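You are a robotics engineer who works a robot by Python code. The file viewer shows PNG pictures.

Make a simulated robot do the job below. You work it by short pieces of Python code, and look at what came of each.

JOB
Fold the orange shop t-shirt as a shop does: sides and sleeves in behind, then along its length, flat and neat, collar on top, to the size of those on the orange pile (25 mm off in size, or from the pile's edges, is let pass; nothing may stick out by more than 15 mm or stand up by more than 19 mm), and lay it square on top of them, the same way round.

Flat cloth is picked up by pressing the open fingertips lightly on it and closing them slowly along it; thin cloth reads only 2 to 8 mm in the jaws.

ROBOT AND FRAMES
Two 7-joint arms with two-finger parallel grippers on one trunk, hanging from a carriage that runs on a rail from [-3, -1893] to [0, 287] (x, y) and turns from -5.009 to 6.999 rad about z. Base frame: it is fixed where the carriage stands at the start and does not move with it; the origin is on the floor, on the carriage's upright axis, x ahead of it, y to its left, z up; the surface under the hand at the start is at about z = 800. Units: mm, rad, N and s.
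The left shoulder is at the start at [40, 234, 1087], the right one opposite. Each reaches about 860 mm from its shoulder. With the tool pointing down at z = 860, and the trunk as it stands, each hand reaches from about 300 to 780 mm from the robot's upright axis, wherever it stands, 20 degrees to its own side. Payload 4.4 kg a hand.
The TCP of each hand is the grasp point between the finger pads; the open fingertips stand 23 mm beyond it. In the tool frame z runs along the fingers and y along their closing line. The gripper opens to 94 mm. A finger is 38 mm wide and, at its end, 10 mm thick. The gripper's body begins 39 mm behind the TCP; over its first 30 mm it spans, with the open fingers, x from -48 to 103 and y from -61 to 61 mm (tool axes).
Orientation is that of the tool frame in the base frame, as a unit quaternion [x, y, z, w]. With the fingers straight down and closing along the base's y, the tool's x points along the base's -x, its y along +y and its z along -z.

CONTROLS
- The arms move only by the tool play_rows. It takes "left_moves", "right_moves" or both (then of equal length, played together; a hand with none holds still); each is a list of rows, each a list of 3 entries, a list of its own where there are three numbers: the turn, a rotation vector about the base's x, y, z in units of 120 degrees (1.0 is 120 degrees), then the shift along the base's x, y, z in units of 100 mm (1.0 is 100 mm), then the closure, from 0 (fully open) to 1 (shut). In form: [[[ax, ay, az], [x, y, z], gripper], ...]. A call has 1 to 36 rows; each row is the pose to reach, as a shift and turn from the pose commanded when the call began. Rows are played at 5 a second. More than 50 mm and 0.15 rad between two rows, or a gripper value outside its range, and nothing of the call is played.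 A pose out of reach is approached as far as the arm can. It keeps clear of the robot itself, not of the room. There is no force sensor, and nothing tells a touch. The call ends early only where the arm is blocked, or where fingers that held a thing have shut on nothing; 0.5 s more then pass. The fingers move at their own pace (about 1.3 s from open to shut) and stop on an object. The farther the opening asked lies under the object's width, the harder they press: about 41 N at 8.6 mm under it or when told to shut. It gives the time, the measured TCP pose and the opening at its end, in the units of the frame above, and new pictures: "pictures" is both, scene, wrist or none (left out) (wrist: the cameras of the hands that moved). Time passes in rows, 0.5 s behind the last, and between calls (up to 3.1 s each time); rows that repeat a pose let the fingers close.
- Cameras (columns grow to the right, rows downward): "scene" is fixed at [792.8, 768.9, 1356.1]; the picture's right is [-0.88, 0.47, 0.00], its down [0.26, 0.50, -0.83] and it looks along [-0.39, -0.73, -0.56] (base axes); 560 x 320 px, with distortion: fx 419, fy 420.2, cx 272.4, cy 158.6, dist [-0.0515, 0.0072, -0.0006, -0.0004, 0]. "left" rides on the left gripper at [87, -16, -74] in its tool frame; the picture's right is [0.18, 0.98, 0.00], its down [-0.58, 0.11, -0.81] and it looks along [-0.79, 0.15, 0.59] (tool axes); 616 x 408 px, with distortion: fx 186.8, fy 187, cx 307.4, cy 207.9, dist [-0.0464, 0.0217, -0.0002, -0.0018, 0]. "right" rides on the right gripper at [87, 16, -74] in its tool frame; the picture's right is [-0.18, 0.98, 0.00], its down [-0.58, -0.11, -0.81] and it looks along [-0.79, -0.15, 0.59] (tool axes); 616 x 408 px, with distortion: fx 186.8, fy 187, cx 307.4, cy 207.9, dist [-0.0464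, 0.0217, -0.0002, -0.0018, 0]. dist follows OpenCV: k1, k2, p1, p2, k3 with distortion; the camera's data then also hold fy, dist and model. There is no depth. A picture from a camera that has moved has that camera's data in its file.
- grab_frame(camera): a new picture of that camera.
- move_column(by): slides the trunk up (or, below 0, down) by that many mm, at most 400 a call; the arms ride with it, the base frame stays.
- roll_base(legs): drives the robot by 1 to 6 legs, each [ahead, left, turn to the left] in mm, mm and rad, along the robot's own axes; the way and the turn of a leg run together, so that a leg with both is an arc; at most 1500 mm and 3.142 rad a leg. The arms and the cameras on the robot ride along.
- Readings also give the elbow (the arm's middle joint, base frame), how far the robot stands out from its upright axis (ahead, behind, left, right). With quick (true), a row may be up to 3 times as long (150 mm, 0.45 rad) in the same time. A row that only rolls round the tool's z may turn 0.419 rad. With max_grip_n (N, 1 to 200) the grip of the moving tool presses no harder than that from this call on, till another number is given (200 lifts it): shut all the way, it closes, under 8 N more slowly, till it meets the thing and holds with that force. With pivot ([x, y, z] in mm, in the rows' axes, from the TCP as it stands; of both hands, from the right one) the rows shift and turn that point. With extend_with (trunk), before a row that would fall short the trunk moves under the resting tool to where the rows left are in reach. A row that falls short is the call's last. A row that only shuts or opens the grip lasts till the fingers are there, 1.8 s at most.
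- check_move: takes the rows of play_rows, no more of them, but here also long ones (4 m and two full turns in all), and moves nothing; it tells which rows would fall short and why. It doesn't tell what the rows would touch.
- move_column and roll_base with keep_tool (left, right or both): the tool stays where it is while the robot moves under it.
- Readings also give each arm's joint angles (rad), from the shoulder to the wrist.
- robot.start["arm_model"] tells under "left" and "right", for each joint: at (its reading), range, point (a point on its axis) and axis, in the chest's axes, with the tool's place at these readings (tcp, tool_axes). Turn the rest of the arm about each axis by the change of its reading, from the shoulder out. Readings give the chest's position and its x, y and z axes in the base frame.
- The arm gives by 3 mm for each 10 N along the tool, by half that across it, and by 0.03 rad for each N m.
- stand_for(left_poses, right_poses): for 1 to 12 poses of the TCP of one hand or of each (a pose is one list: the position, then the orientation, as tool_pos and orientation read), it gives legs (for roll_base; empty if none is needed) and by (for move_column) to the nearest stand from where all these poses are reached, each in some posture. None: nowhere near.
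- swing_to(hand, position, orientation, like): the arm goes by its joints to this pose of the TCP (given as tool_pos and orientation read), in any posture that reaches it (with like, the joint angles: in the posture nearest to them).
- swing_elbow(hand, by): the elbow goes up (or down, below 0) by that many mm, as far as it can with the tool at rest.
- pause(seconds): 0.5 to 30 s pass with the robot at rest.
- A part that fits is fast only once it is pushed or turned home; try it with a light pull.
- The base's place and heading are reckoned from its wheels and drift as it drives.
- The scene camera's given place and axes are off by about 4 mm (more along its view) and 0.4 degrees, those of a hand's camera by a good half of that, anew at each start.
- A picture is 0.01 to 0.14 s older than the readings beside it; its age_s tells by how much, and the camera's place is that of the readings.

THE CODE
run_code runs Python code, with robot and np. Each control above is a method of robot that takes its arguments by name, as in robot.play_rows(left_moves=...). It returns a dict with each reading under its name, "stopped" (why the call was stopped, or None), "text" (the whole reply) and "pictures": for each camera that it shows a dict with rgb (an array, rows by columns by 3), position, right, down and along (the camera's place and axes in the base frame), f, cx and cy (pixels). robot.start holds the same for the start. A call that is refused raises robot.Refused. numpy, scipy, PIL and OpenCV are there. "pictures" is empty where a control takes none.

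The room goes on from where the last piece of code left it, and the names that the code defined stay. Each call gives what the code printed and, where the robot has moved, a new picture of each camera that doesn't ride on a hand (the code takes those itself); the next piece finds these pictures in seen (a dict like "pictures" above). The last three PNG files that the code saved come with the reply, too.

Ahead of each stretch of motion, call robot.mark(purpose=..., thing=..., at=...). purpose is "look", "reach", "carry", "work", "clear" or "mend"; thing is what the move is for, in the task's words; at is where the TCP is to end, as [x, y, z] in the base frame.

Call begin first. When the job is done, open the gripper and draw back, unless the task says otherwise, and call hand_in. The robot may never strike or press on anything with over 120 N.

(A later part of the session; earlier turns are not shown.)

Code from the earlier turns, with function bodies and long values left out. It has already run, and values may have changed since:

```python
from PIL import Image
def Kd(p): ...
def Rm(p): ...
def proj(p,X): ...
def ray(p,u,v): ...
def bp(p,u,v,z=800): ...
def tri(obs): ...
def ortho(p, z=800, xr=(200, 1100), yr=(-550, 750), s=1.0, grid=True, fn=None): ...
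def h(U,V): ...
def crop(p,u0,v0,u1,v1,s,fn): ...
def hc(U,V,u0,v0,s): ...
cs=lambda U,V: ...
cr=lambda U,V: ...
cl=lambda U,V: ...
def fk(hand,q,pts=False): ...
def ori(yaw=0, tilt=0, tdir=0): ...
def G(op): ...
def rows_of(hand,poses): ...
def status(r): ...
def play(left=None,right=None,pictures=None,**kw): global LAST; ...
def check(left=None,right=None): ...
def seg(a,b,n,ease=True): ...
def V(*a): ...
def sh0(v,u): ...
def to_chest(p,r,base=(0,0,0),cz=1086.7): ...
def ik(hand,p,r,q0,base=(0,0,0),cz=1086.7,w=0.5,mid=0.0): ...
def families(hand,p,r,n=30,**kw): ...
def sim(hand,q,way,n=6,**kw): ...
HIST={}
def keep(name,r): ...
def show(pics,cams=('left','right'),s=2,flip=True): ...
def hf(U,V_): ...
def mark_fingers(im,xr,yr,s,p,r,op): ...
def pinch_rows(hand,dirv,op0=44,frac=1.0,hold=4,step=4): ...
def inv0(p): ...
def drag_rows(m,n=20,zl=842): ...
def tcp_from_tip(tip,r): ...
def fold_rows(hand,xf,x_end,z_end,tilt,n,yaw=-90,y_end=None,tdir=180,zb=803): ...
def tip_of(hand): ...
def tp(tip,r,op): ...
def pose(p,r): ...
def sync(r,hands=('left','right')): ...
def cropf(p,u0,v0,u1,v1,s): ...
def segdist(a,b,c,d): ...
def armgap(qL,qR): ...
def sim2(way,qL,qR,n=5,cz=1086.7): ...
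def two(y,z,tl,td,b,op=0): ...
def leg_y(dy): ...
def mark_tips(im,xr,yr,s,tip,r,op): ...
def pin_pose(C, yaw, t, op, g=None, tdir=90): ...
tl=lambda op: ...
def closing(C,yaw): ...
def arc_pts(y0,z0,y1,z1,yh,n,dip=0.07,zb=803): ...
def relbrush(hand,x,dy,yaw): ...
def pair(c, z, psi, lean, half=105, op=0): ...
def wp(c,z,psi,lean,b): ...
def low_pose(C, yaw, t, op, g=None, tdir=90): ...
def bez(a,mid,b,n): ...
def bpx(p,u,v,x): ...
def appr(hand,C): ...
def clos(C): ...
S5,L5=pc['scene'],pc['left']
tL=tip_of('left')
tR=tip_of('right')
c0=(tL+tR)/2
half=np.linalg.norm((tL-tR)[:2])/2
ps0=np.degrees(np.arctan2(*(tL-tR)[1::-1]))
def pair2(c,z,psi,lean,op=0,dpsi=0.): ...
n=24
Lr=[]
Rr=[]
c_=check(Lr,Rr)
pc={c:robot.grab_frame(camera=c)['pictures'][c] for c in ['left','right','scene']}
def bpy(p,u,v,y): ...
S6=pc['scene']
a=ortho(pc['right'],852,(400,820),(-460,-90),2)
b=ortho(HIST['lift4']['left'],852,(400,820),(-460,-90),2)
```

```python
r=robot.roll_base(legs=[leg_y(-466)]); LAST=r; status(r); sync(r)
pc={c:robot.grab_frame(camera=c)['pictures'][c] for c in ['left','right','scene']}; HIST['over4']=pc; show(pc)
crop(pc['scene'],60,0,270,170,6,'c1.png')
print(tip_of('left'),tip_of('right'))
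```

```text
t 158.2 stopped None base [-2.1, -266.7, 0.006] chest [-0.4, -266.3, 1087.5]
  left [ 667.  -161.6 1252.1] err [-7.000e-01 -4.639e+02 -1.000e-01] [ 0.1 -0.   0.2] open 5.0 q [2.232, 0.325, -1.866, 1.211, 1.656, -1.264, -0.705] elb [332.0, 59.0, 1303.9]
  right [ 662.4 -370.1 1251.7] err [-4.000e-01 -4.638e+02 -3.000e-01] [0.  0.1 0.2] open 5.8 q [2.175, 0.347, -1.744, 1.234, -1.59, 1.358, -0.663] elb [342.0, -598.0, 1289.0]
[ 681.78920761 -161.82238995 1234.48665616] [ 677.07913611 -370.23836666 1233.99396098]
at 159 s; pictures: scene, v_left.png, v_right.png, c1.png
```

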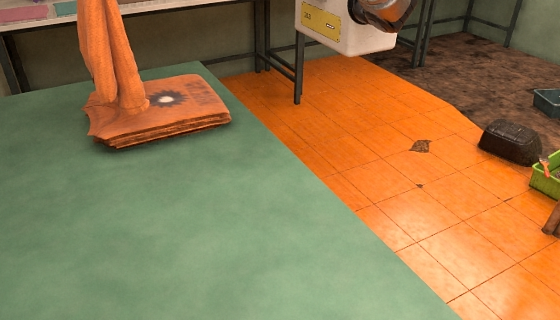

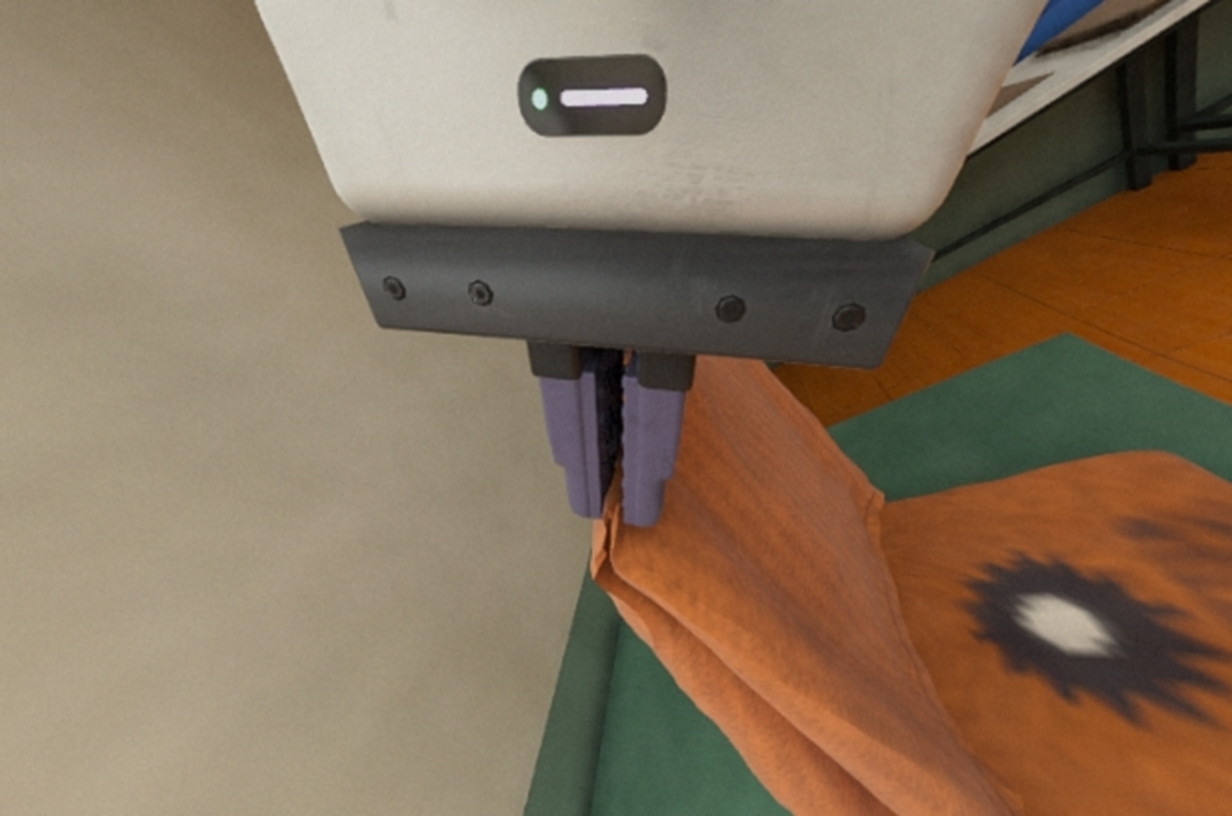

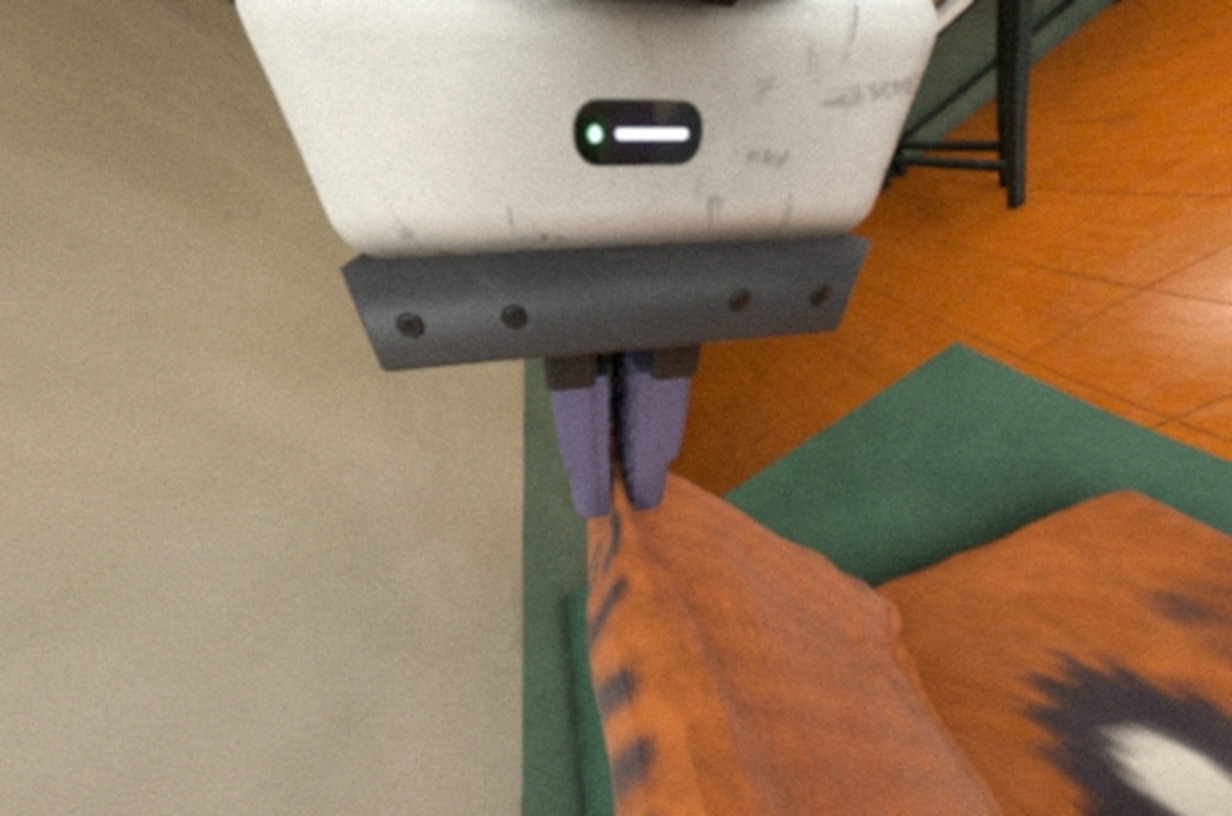

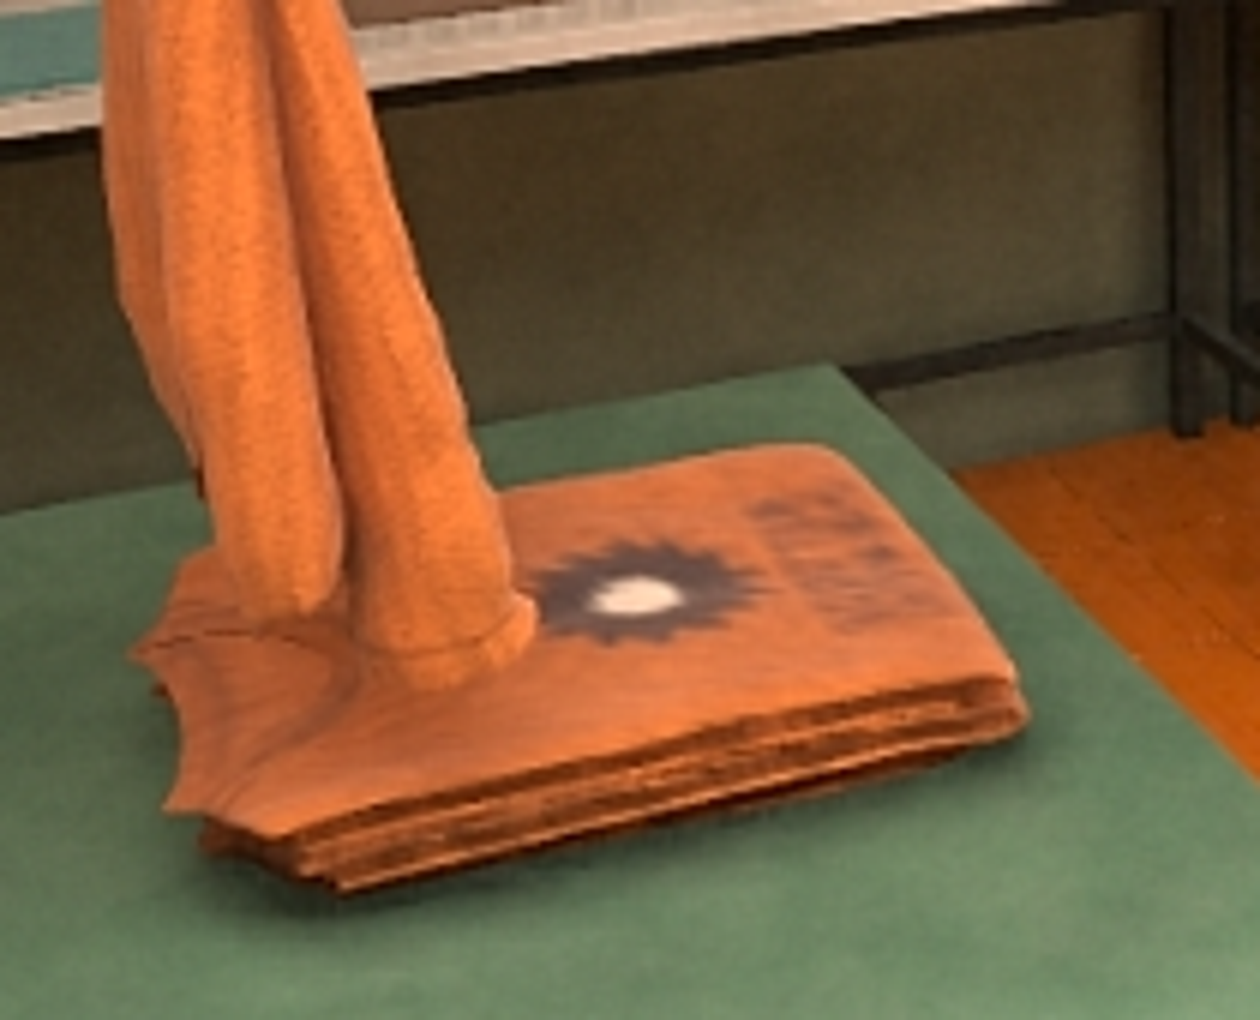

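```python
S7=pc['scene']; S6s=dict(S6); S6s['position']=S6['position']+V(-0.5,-464,0)
for nm,(a,b) in dict(sh=((390,963),(285,620)),hem=((530,998),(440,688)),tab=((632,910),(537,615)),pk=((255,712),(200,495))).items():
    X,e=tri([(S6s,*hc(*a,70,0,4)),(S7,*hc(*b,60,0,6))]); print(nm,X.round(),e)
X,e=tri([(pc['left'],*hf(1066,624)),(pc['right'],*hf(1180,775))]);print('sun',X,e, bp(pc['left'],*hf(1066,624),858))
X,e=tri([(pc['left'],*hf(884,497)),(pc['right'],*hf(897,608))]);print('hem corner right',X,e)
a=ortho(pc['right'],852,(400,820),(-460,-90),2); b=ortho(pc['left'],852,(400,820),(-460,-90),2)
Image.fromarray(np.hstack([a,b])).save('a.png')
```

```text
sh [ 731. -117.  951.] [array([-0.4,  0.2]), array([ 0.3, -0.1])]
hem [ 683. -120.  909.] [array([ 0.4, -0.2]), array([-0.2,  0.2])]
tab [ 640. -127.  927.] [array([-0.4,  0.3]), array([ 0.3, -0.1])]
pk [ 737. -324.  921.] [array([-1. ,  0.4]), array([ 0.7, -0.2])]
sun [ 562.81143486 -277.68809057  827.70853873] [array([ 4.6, -0.6]), array([-5.9,  1. ])] [ 560.52545957 -265.0938654   858.        ]
hem corner right [ 631.47041474 -383.78677015  899.13221154] [array([ 2.1, -0.7]), array([-2.3,  1.3])]
at 159 s; pictures: a.png
```

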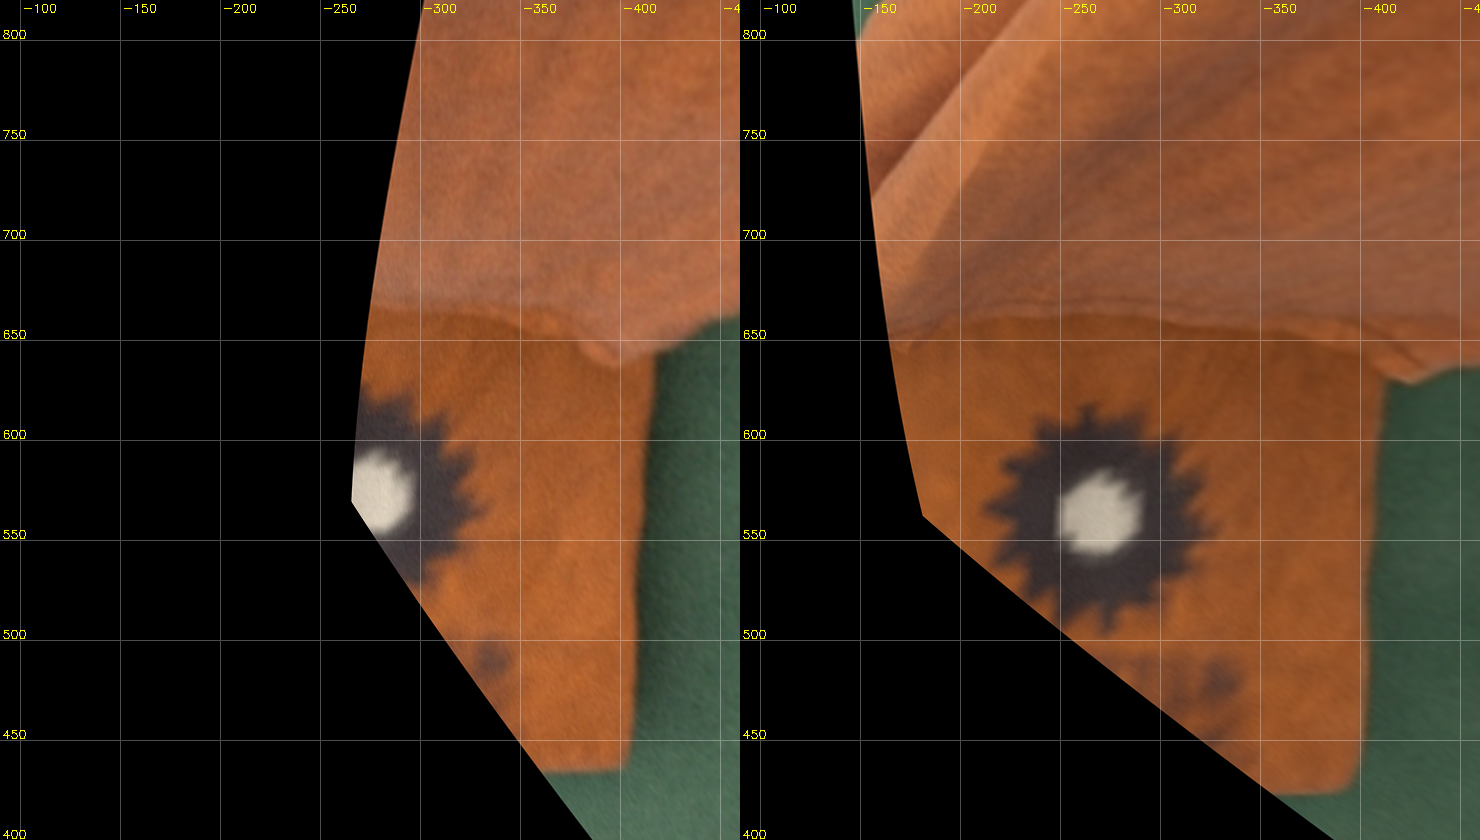

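```python
from scipy.interpolate import PchipInterpolator as PI
def spline_rows(keys,n,ease=0.6):
    # keys: x,y,z,lean
    K=np.array(keys,float); d=np.concatenate([[0],np.cumsum(np.linalg.norm(np.diff(K[:,:3],axis=0),axis=1))]); f=PI(d/d[-1],K)
    Lr=[];Rr=[]
    for i in range(1,n+1):
        s=i/n; s=(1-ease)*s+ease*(3*s*s-2*s**3); x,y,z,l=f(s)
        a,b=pair2((x,y),z,88.7,-l); Lr.append(a);Rr.append(b)
    return Lr,Rr
c0=(tip_of('left')+tip_of('right'))/2
Lr,Rr=spline_rows([(*c0,40),(785,-278,1208,48),(812,-281,1185,49),(814,-282,1152,48)],15,0.9)
c_=check(Lr,Rr)
if 'every row' in c_['text']:
    r=play(Lr,Rr,pictures='both'); pc=keep('lay1',r); show(pc); crop(pc['scene'],30,0,270,180,5,'c1.png')
```

```text
every row is in reach
wall 116.5
t 163.0 stopped None base [-2.1, -267.2, 0.006] chest [-0.4, -267.3, 1087.3]
  left [ 798.7 -178.  1167.4] err [-0.6 -0.9  0. ] [-0.1  0.1 -0.1] open 5.0 q [1.946, 0.086, -1.857, 0.67, 1.534, -1.004, -0.929] elb [392.0, -30.0, 1217.0]
  right [ 794.2 -386.2 1167.6] err [-0.3 -0.1  0.2] [-0.3 -0.2 -0.1] open 5.8 q [1.936, 0.18, -1.784, 0.784, -1.742, 1.052, -0.853] elb [392.0, -538.0, 1215.0]
at 164 s; pictures: scene, v_left.png, v_right.png, c1.png
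```

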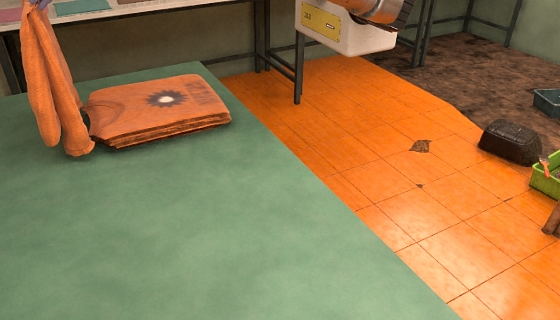

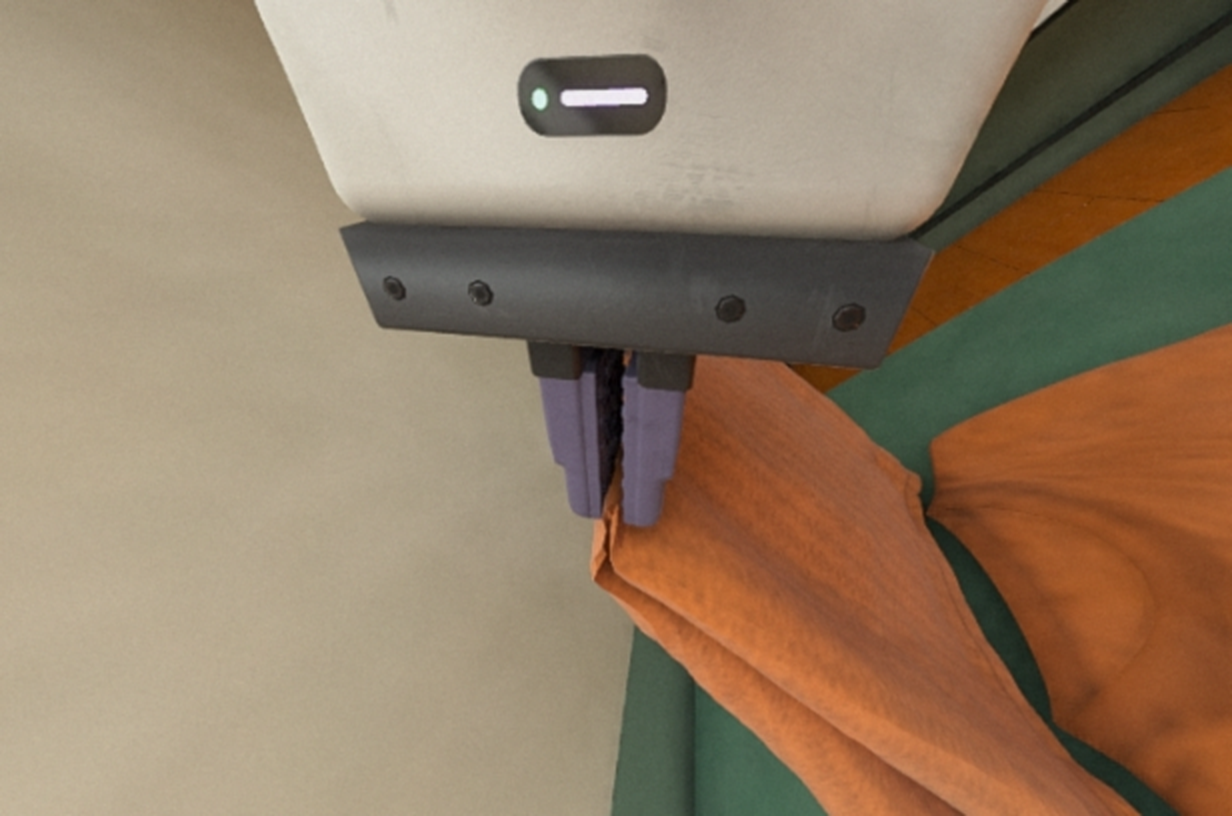

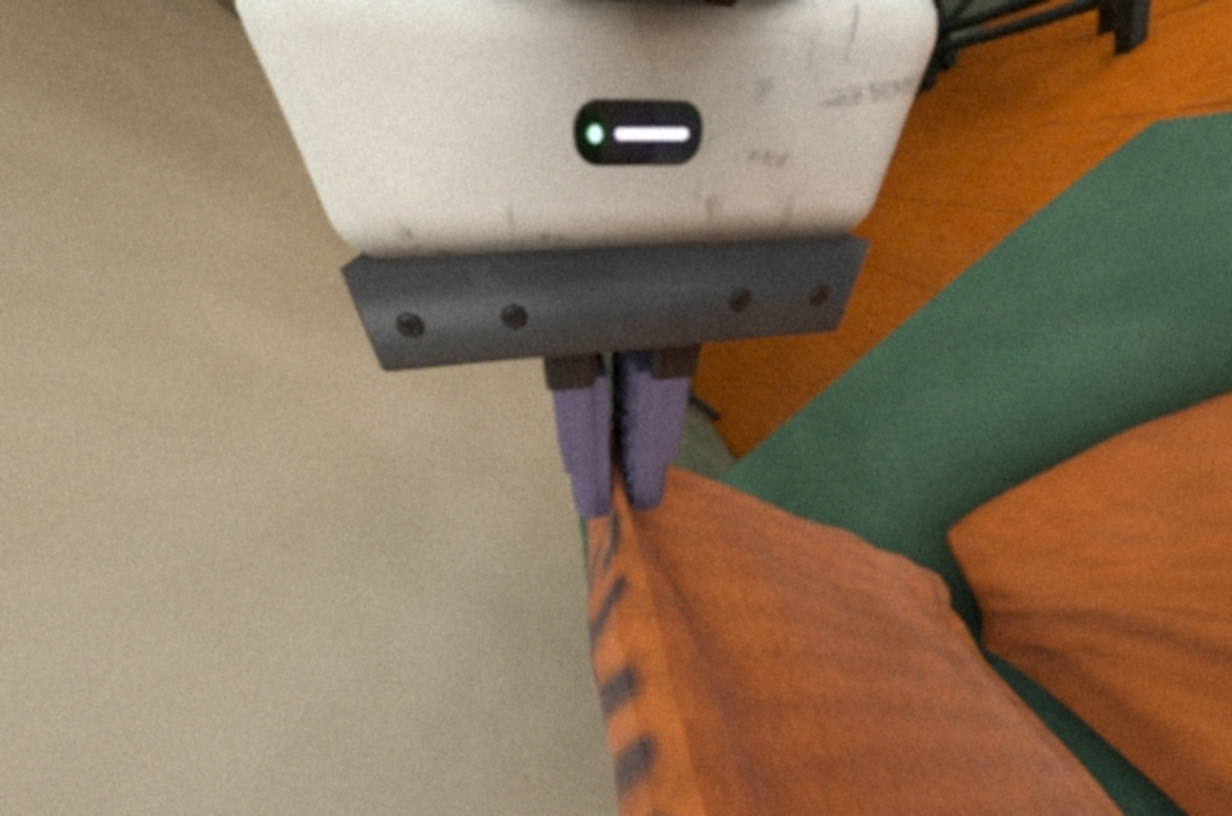

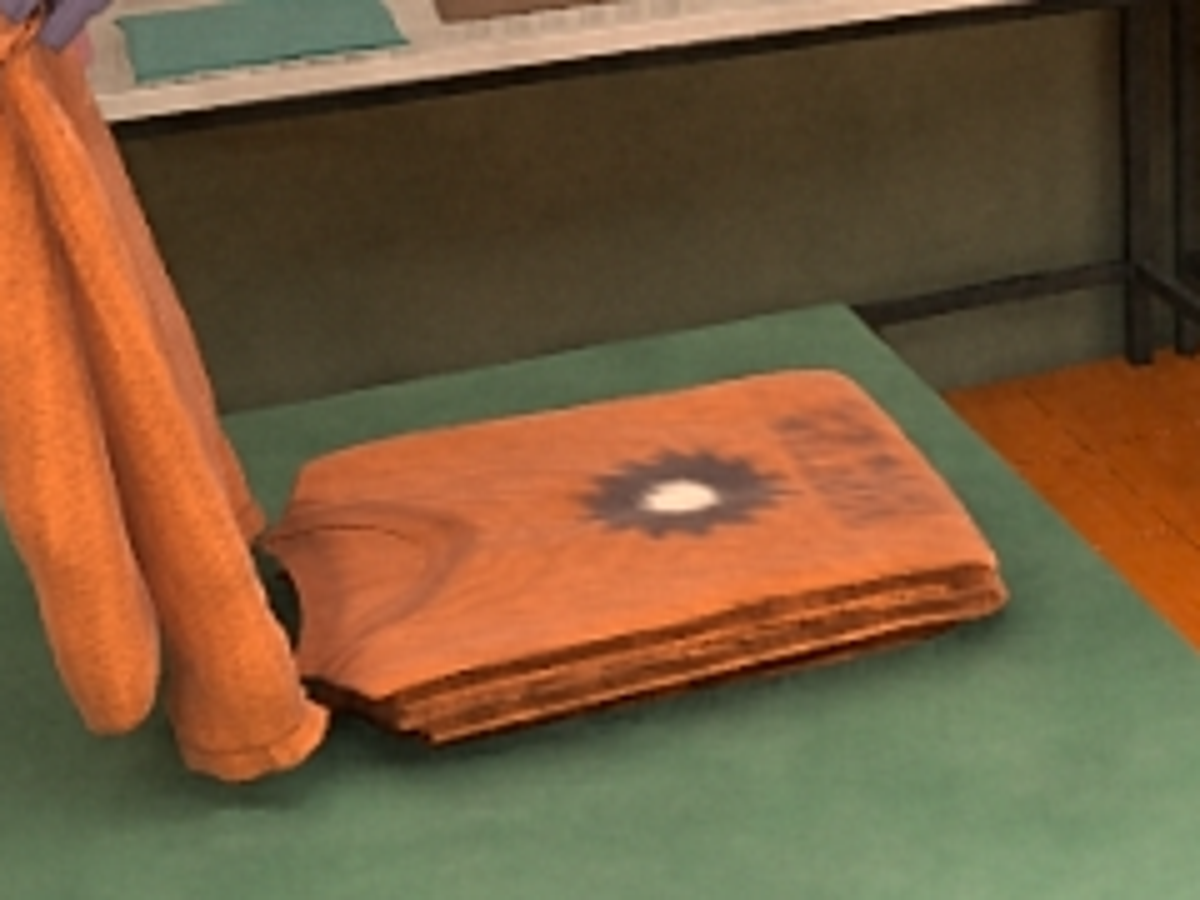

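```python
a=ortho(pc['right'],848,(560,860),(-460,-90),2); b=ortho(pc['left'],848,(560,860),(-460,-90),2)
Image.fromarray(np.hstack([a,b])).save('a.png')
Lq,Rq=pc['left'],pc['right']
for k,o in dict(pShR=[(Lq,*hf(932,440)),(Rq,*hf(947,532))],pPkR=[(Lq,*hf(927,514)),(Rq,*hf(985,650))],hemR=[(Lq,*hf(921,480)),(Rq,*hf(945,585))]).items():
    X,e=tri(o); print(k,X.round(1),e)
print(bp(Lq,*hf(1056,724),842),bp(Lq,*hf(927,514),842),bp(Rq,*hf(985,650),842))
```

```text
pShR [ 742.6 -422.4  836.8] [array([ 2.5, -1.2]), array([-2.8,  1.8])]
pPkR [ 783.1 -355.9  825.9] [array([ 3., -1.]), array([-3.6,  1.8])]
hemR [ 772.6 -398.7  818.1] [array([ 2.7, -1.1]), array([-3.1,  1.8])]
[ 779.9575756  -200.68147165  842.        ] [ 776.16240839 -344.57020064  842.        ] [ 786.82489596 -353.44173175  842.        ]
at 164 s; pictures: a.png
```

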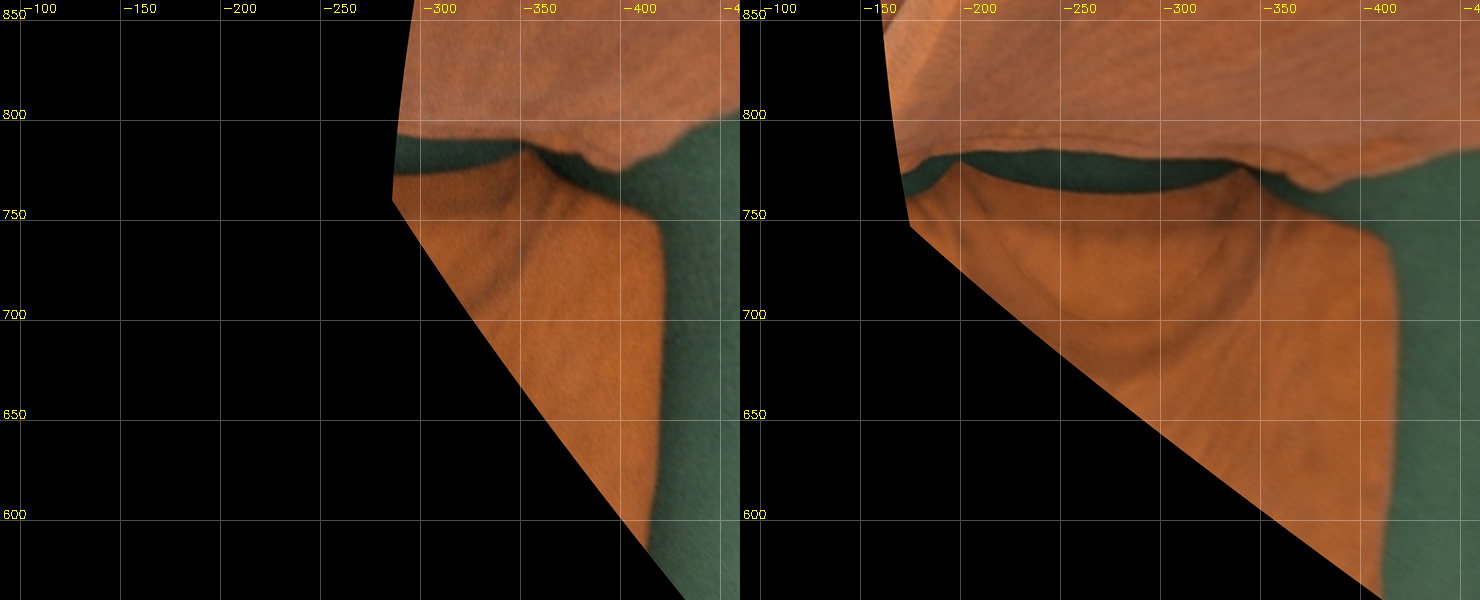

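```python
Lr,Rr=spline_rows([(814,-282,1152,48),(752,-282,1130,45),(692,-281,1083,42),(590,-277,988,40)],20,0.6)
c_=check(Lr,Rr)
if 'every row' in c_['text']:
    r=play(Lr,Rr,pictures='both'); pc=keep('lay2',r); show(pc); crop(pc['scene'],30,0,270,180,5,'c1.png')
```

```text
every row is in reach
wall 253.1
t 168.3 stopped None base [-2.1, -267.2, 0.006] chest [-0.3, -267.5, 1087.2]
  left [ 577.2 -173.1 1005.7] err [-0.4 -0.9  0.1] [ 0.1 -0.2  0.2] open 5.0 q [2.066, 0.466, -2.077, 1.909, 1.157, -1.077, 0.007] elb [351.0, 112.0, 1239.0]
  right [ 573.2 -381.8 1005.9] err [ 0.4 -0.6  0.3] [ 0.1 -0.2 -0.3] open 5.8 q [1.97, 0.56, -1.95, 1.946, -2.037, 1.208, -0.019] elb [352.0, -675.0, 1206.0]
at 169 s; pictures: scene, v_left.png, v_right.png, c1.png
```

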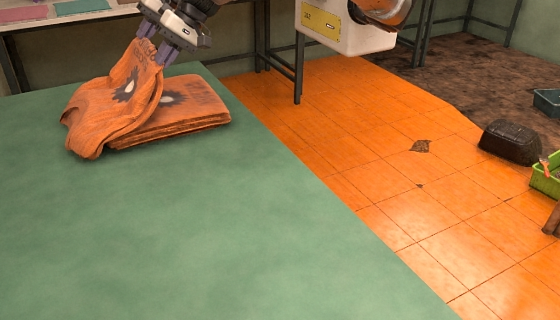

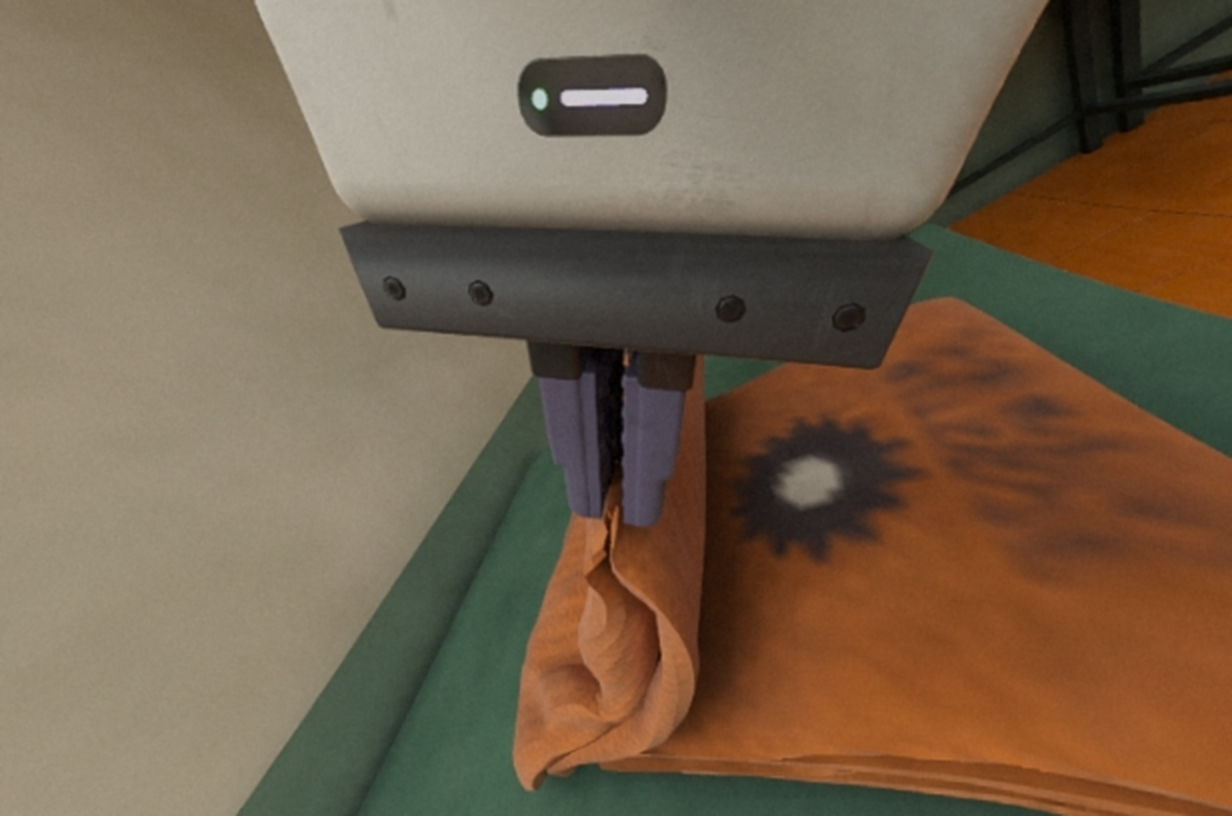

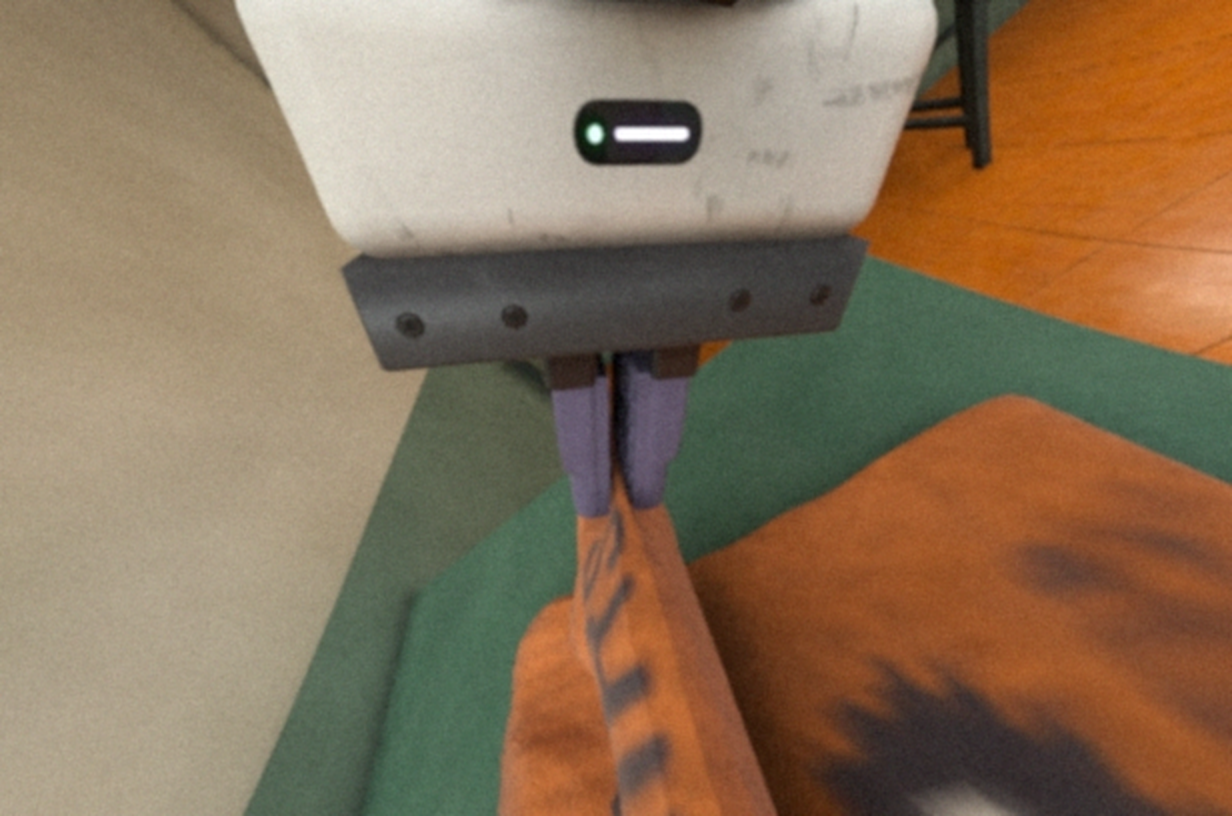

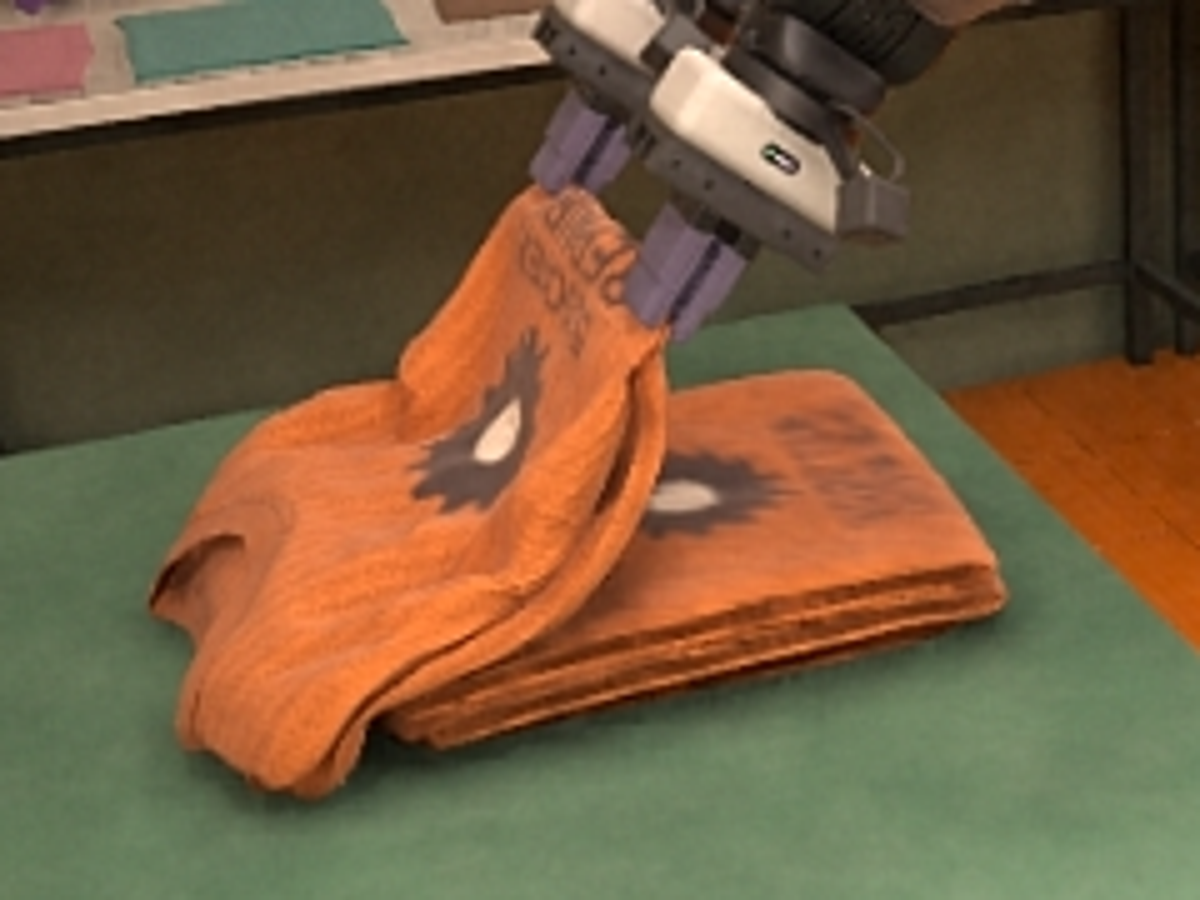

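```python
Lr,Rr=spline_rows([(590,-277,988,40),(535,-277,958,42),(482,-275,935,44)],12,0.6)
c_=check(Lr,Rr)
if 'every row' in c_['text']:
    r=play(Lr,Rr,pictures='both'); pc=keep('lay3',r); show(pc); crop(pc['scene'],50,30,270,170,6,'c1.png')
```

```text
every row is in reach
wall 154.6
t 171.5 stopped None base [-2.1, -267.2, 0.006] chest [-0.2, -267.4, 1087.3]
  left [ 468.6 -171.   951.9] err [ 0.2 -0.9  0.4] [-0.2 -0.1 -0. ] open 5.0 q [2.023, 0.489, -2.128, 2.304, 0.853, -1.267, 0.422] elb [354.0, 120.0, 1222.0]
  right [ 464.1 -379.4  952.4] err [ 0.4 -0.3  0.9] [-0.1 -0.1  0.2] open 5.8 q [1.909, 0.583, -2.004, 2.334, -2.3, 1.401, 0.349] elb [355.0, -683.0, 1184.0]
at 172 s; pictures: scene, v_left.png, v_right.png, c1.png
```

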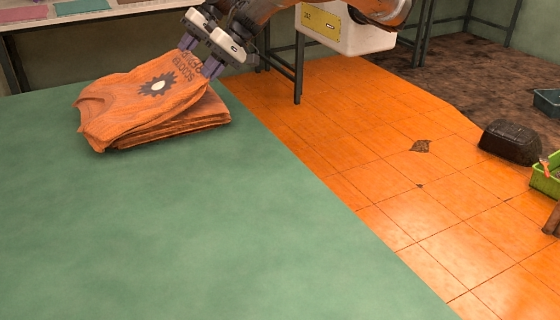

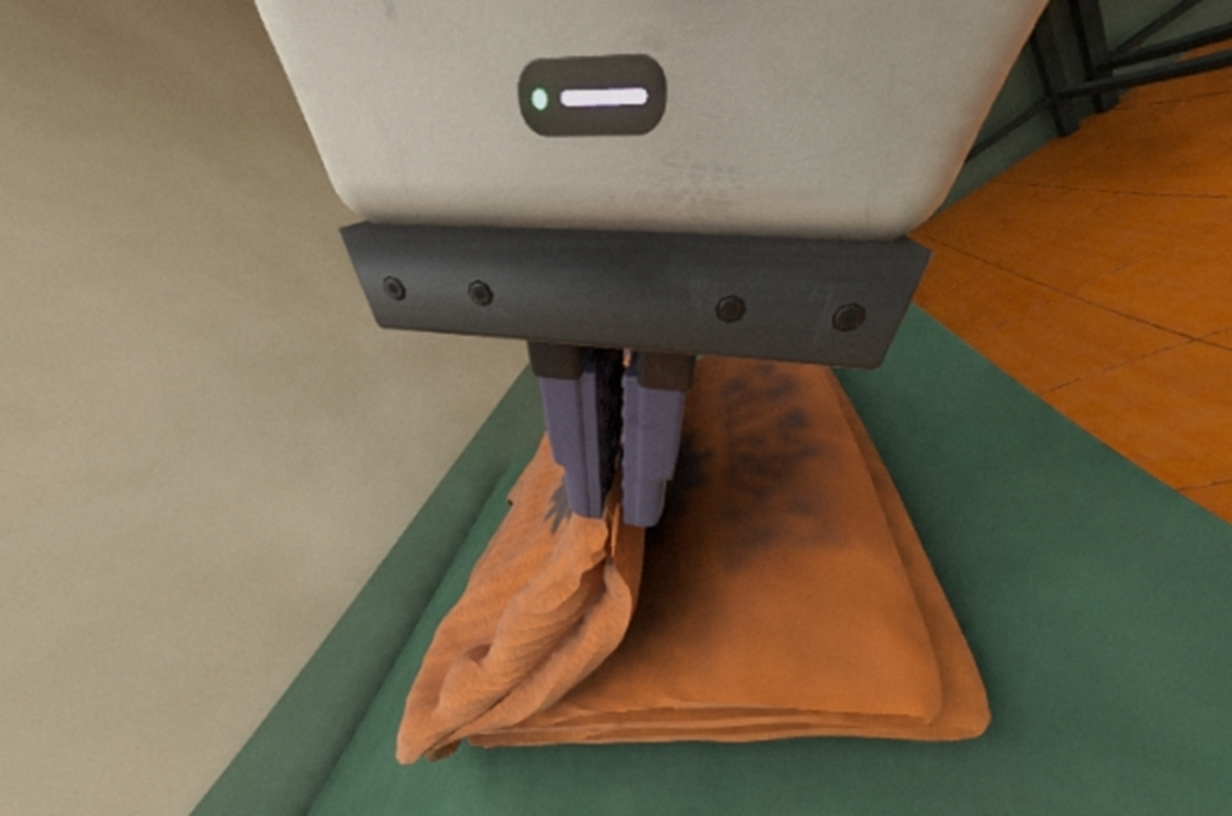

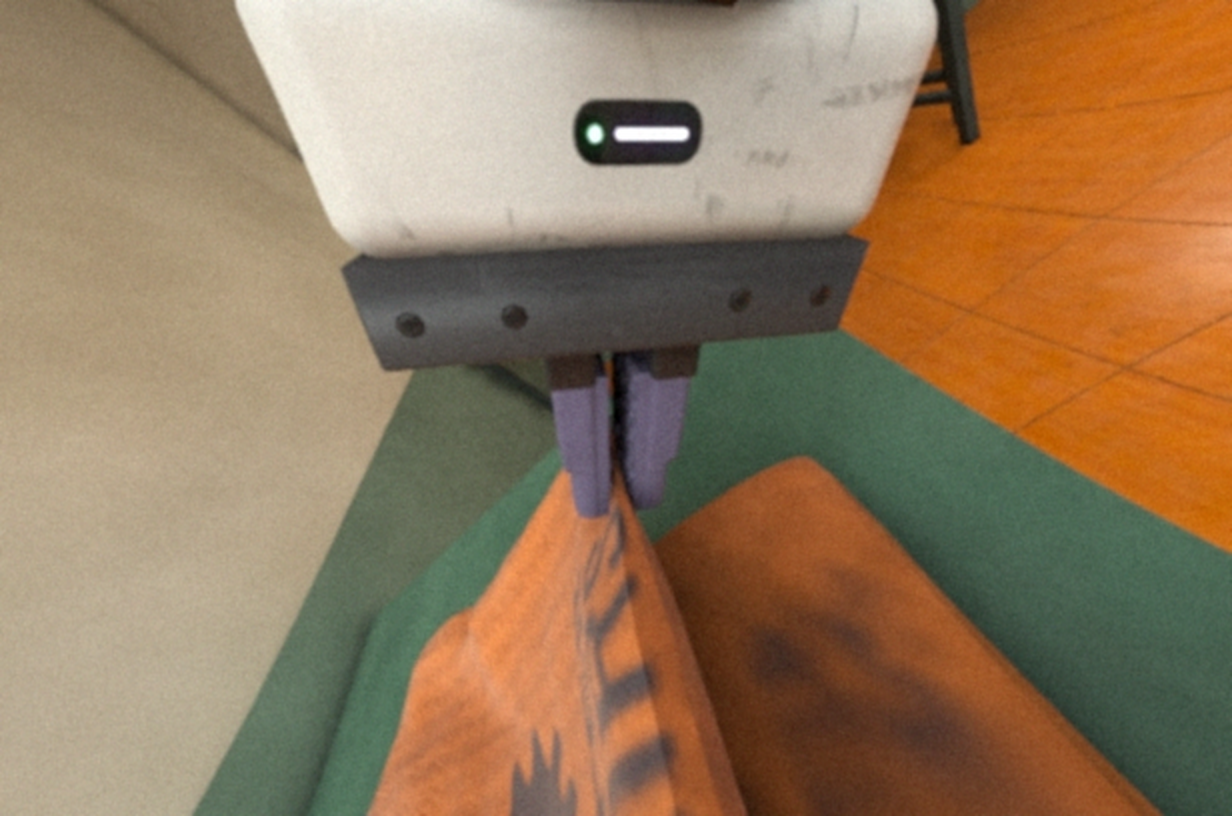

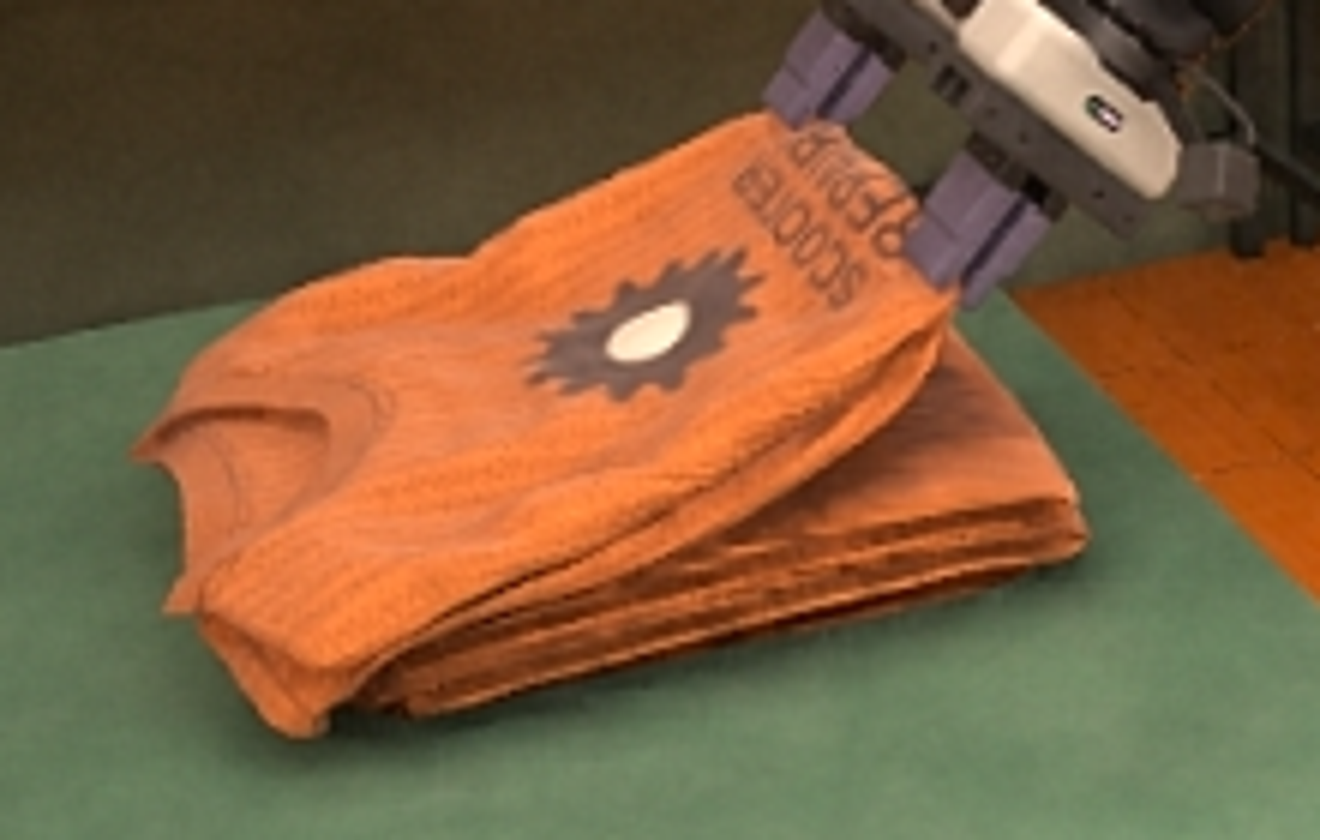

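```python
S8,L8=pc['scene'],pc['left']
c8=lambda U,V_:(S8,*hc(U,V_,50,30,6))
Image.fromarray(cropf(L8,180,240,340,400,7)).save('c2.png')
for k,o in dict(sh=[c8(330,668),(L8,*hf(403,762))],hem=[c8(305,740),(L8,*hf(440,757))],pile2corner=[c8(412,716),(L8,*hf(486,747))],pilenose=[c8(1068,497),(L8,*hf(930,719))],pkR=[c8(131,455),(L8,*hf(509,500))]).items():
    X,e=tri(o); print(k,X.round(1),e)
for z in (850,865,880): print(z,bp(*c8(165,610),z).round(),bp(*c8(131,455),z).round())
a=ortho(pc['right'],850,(380,660),(-460,-90),2); b=ortho(pc['left'],850,(380,660),(-460,-90),2)
Image.fromarray(np.hstack([a,b])).save('a.png')
```

```text
sh [ 754.4 -118.4  856.4] [array([1. , 1.5]), array([1.5, 2.7])]
hem [ 769.7 -128.4  823.9] [array([0.8, 1.1]), array([1. , 1.8])]
pile2corner [ 727.6 -137.2  815.4] [array([1.3, 1.7]), array([2. , 3.2])]
pilenose [ 443.7 -131.2  847.7] [array([2. , 0.7]), array([13. ,  7.2])]
pkR [ 804.5 -366.5  851.5] [array([-0. , -0.2]), array([-0.1, -0.2])]
850 [ 807. -215.  850.] [ 804. -368.  850.]
865 [ 807. -186.  865.] [ 804. -335.  865.]
880 [ 806. -157.  880.] [ 804. -301.  880.]
at 172 s; pictures: c2.png, a.png
```

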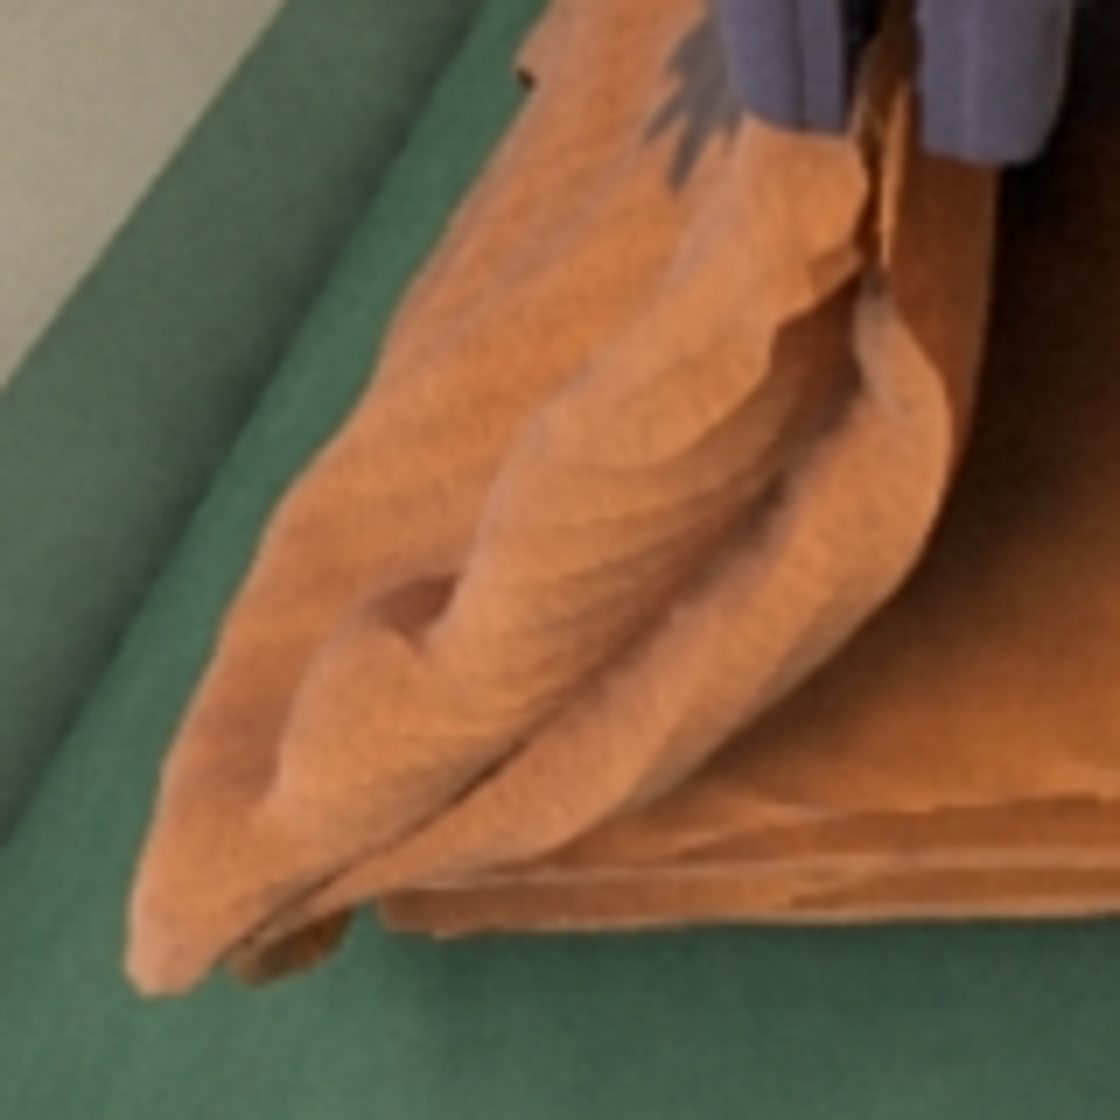

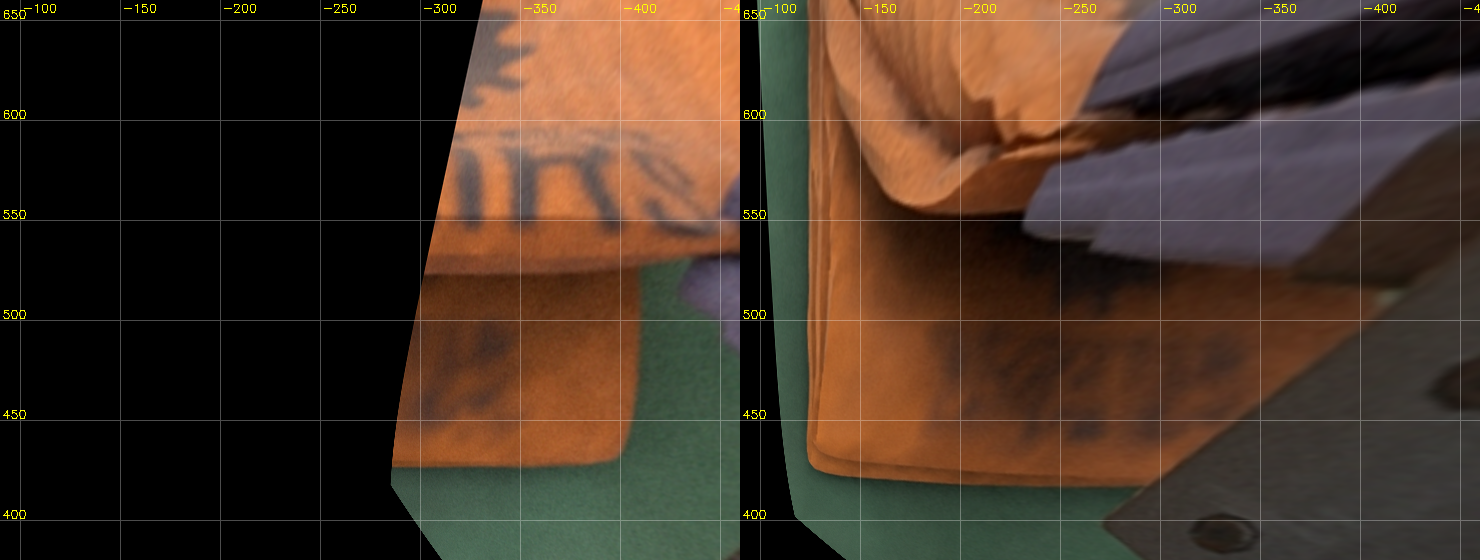

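```python
ims=[]
for z in (880,895):
    ims.append(np.hstack([ortho(pc[c],z,(420,840),(-460,-90),1.3) for c in ('right','left','scene')]))
Image.fromarray(np.vstack(ims)).save('a.png')
print(pc['right']['position'],pc['left']['position'])
```

```text
[ 426.2 -291.  1017.2] [406.5 -82.4 993.7]
at 172 s; pictures: a.png
```

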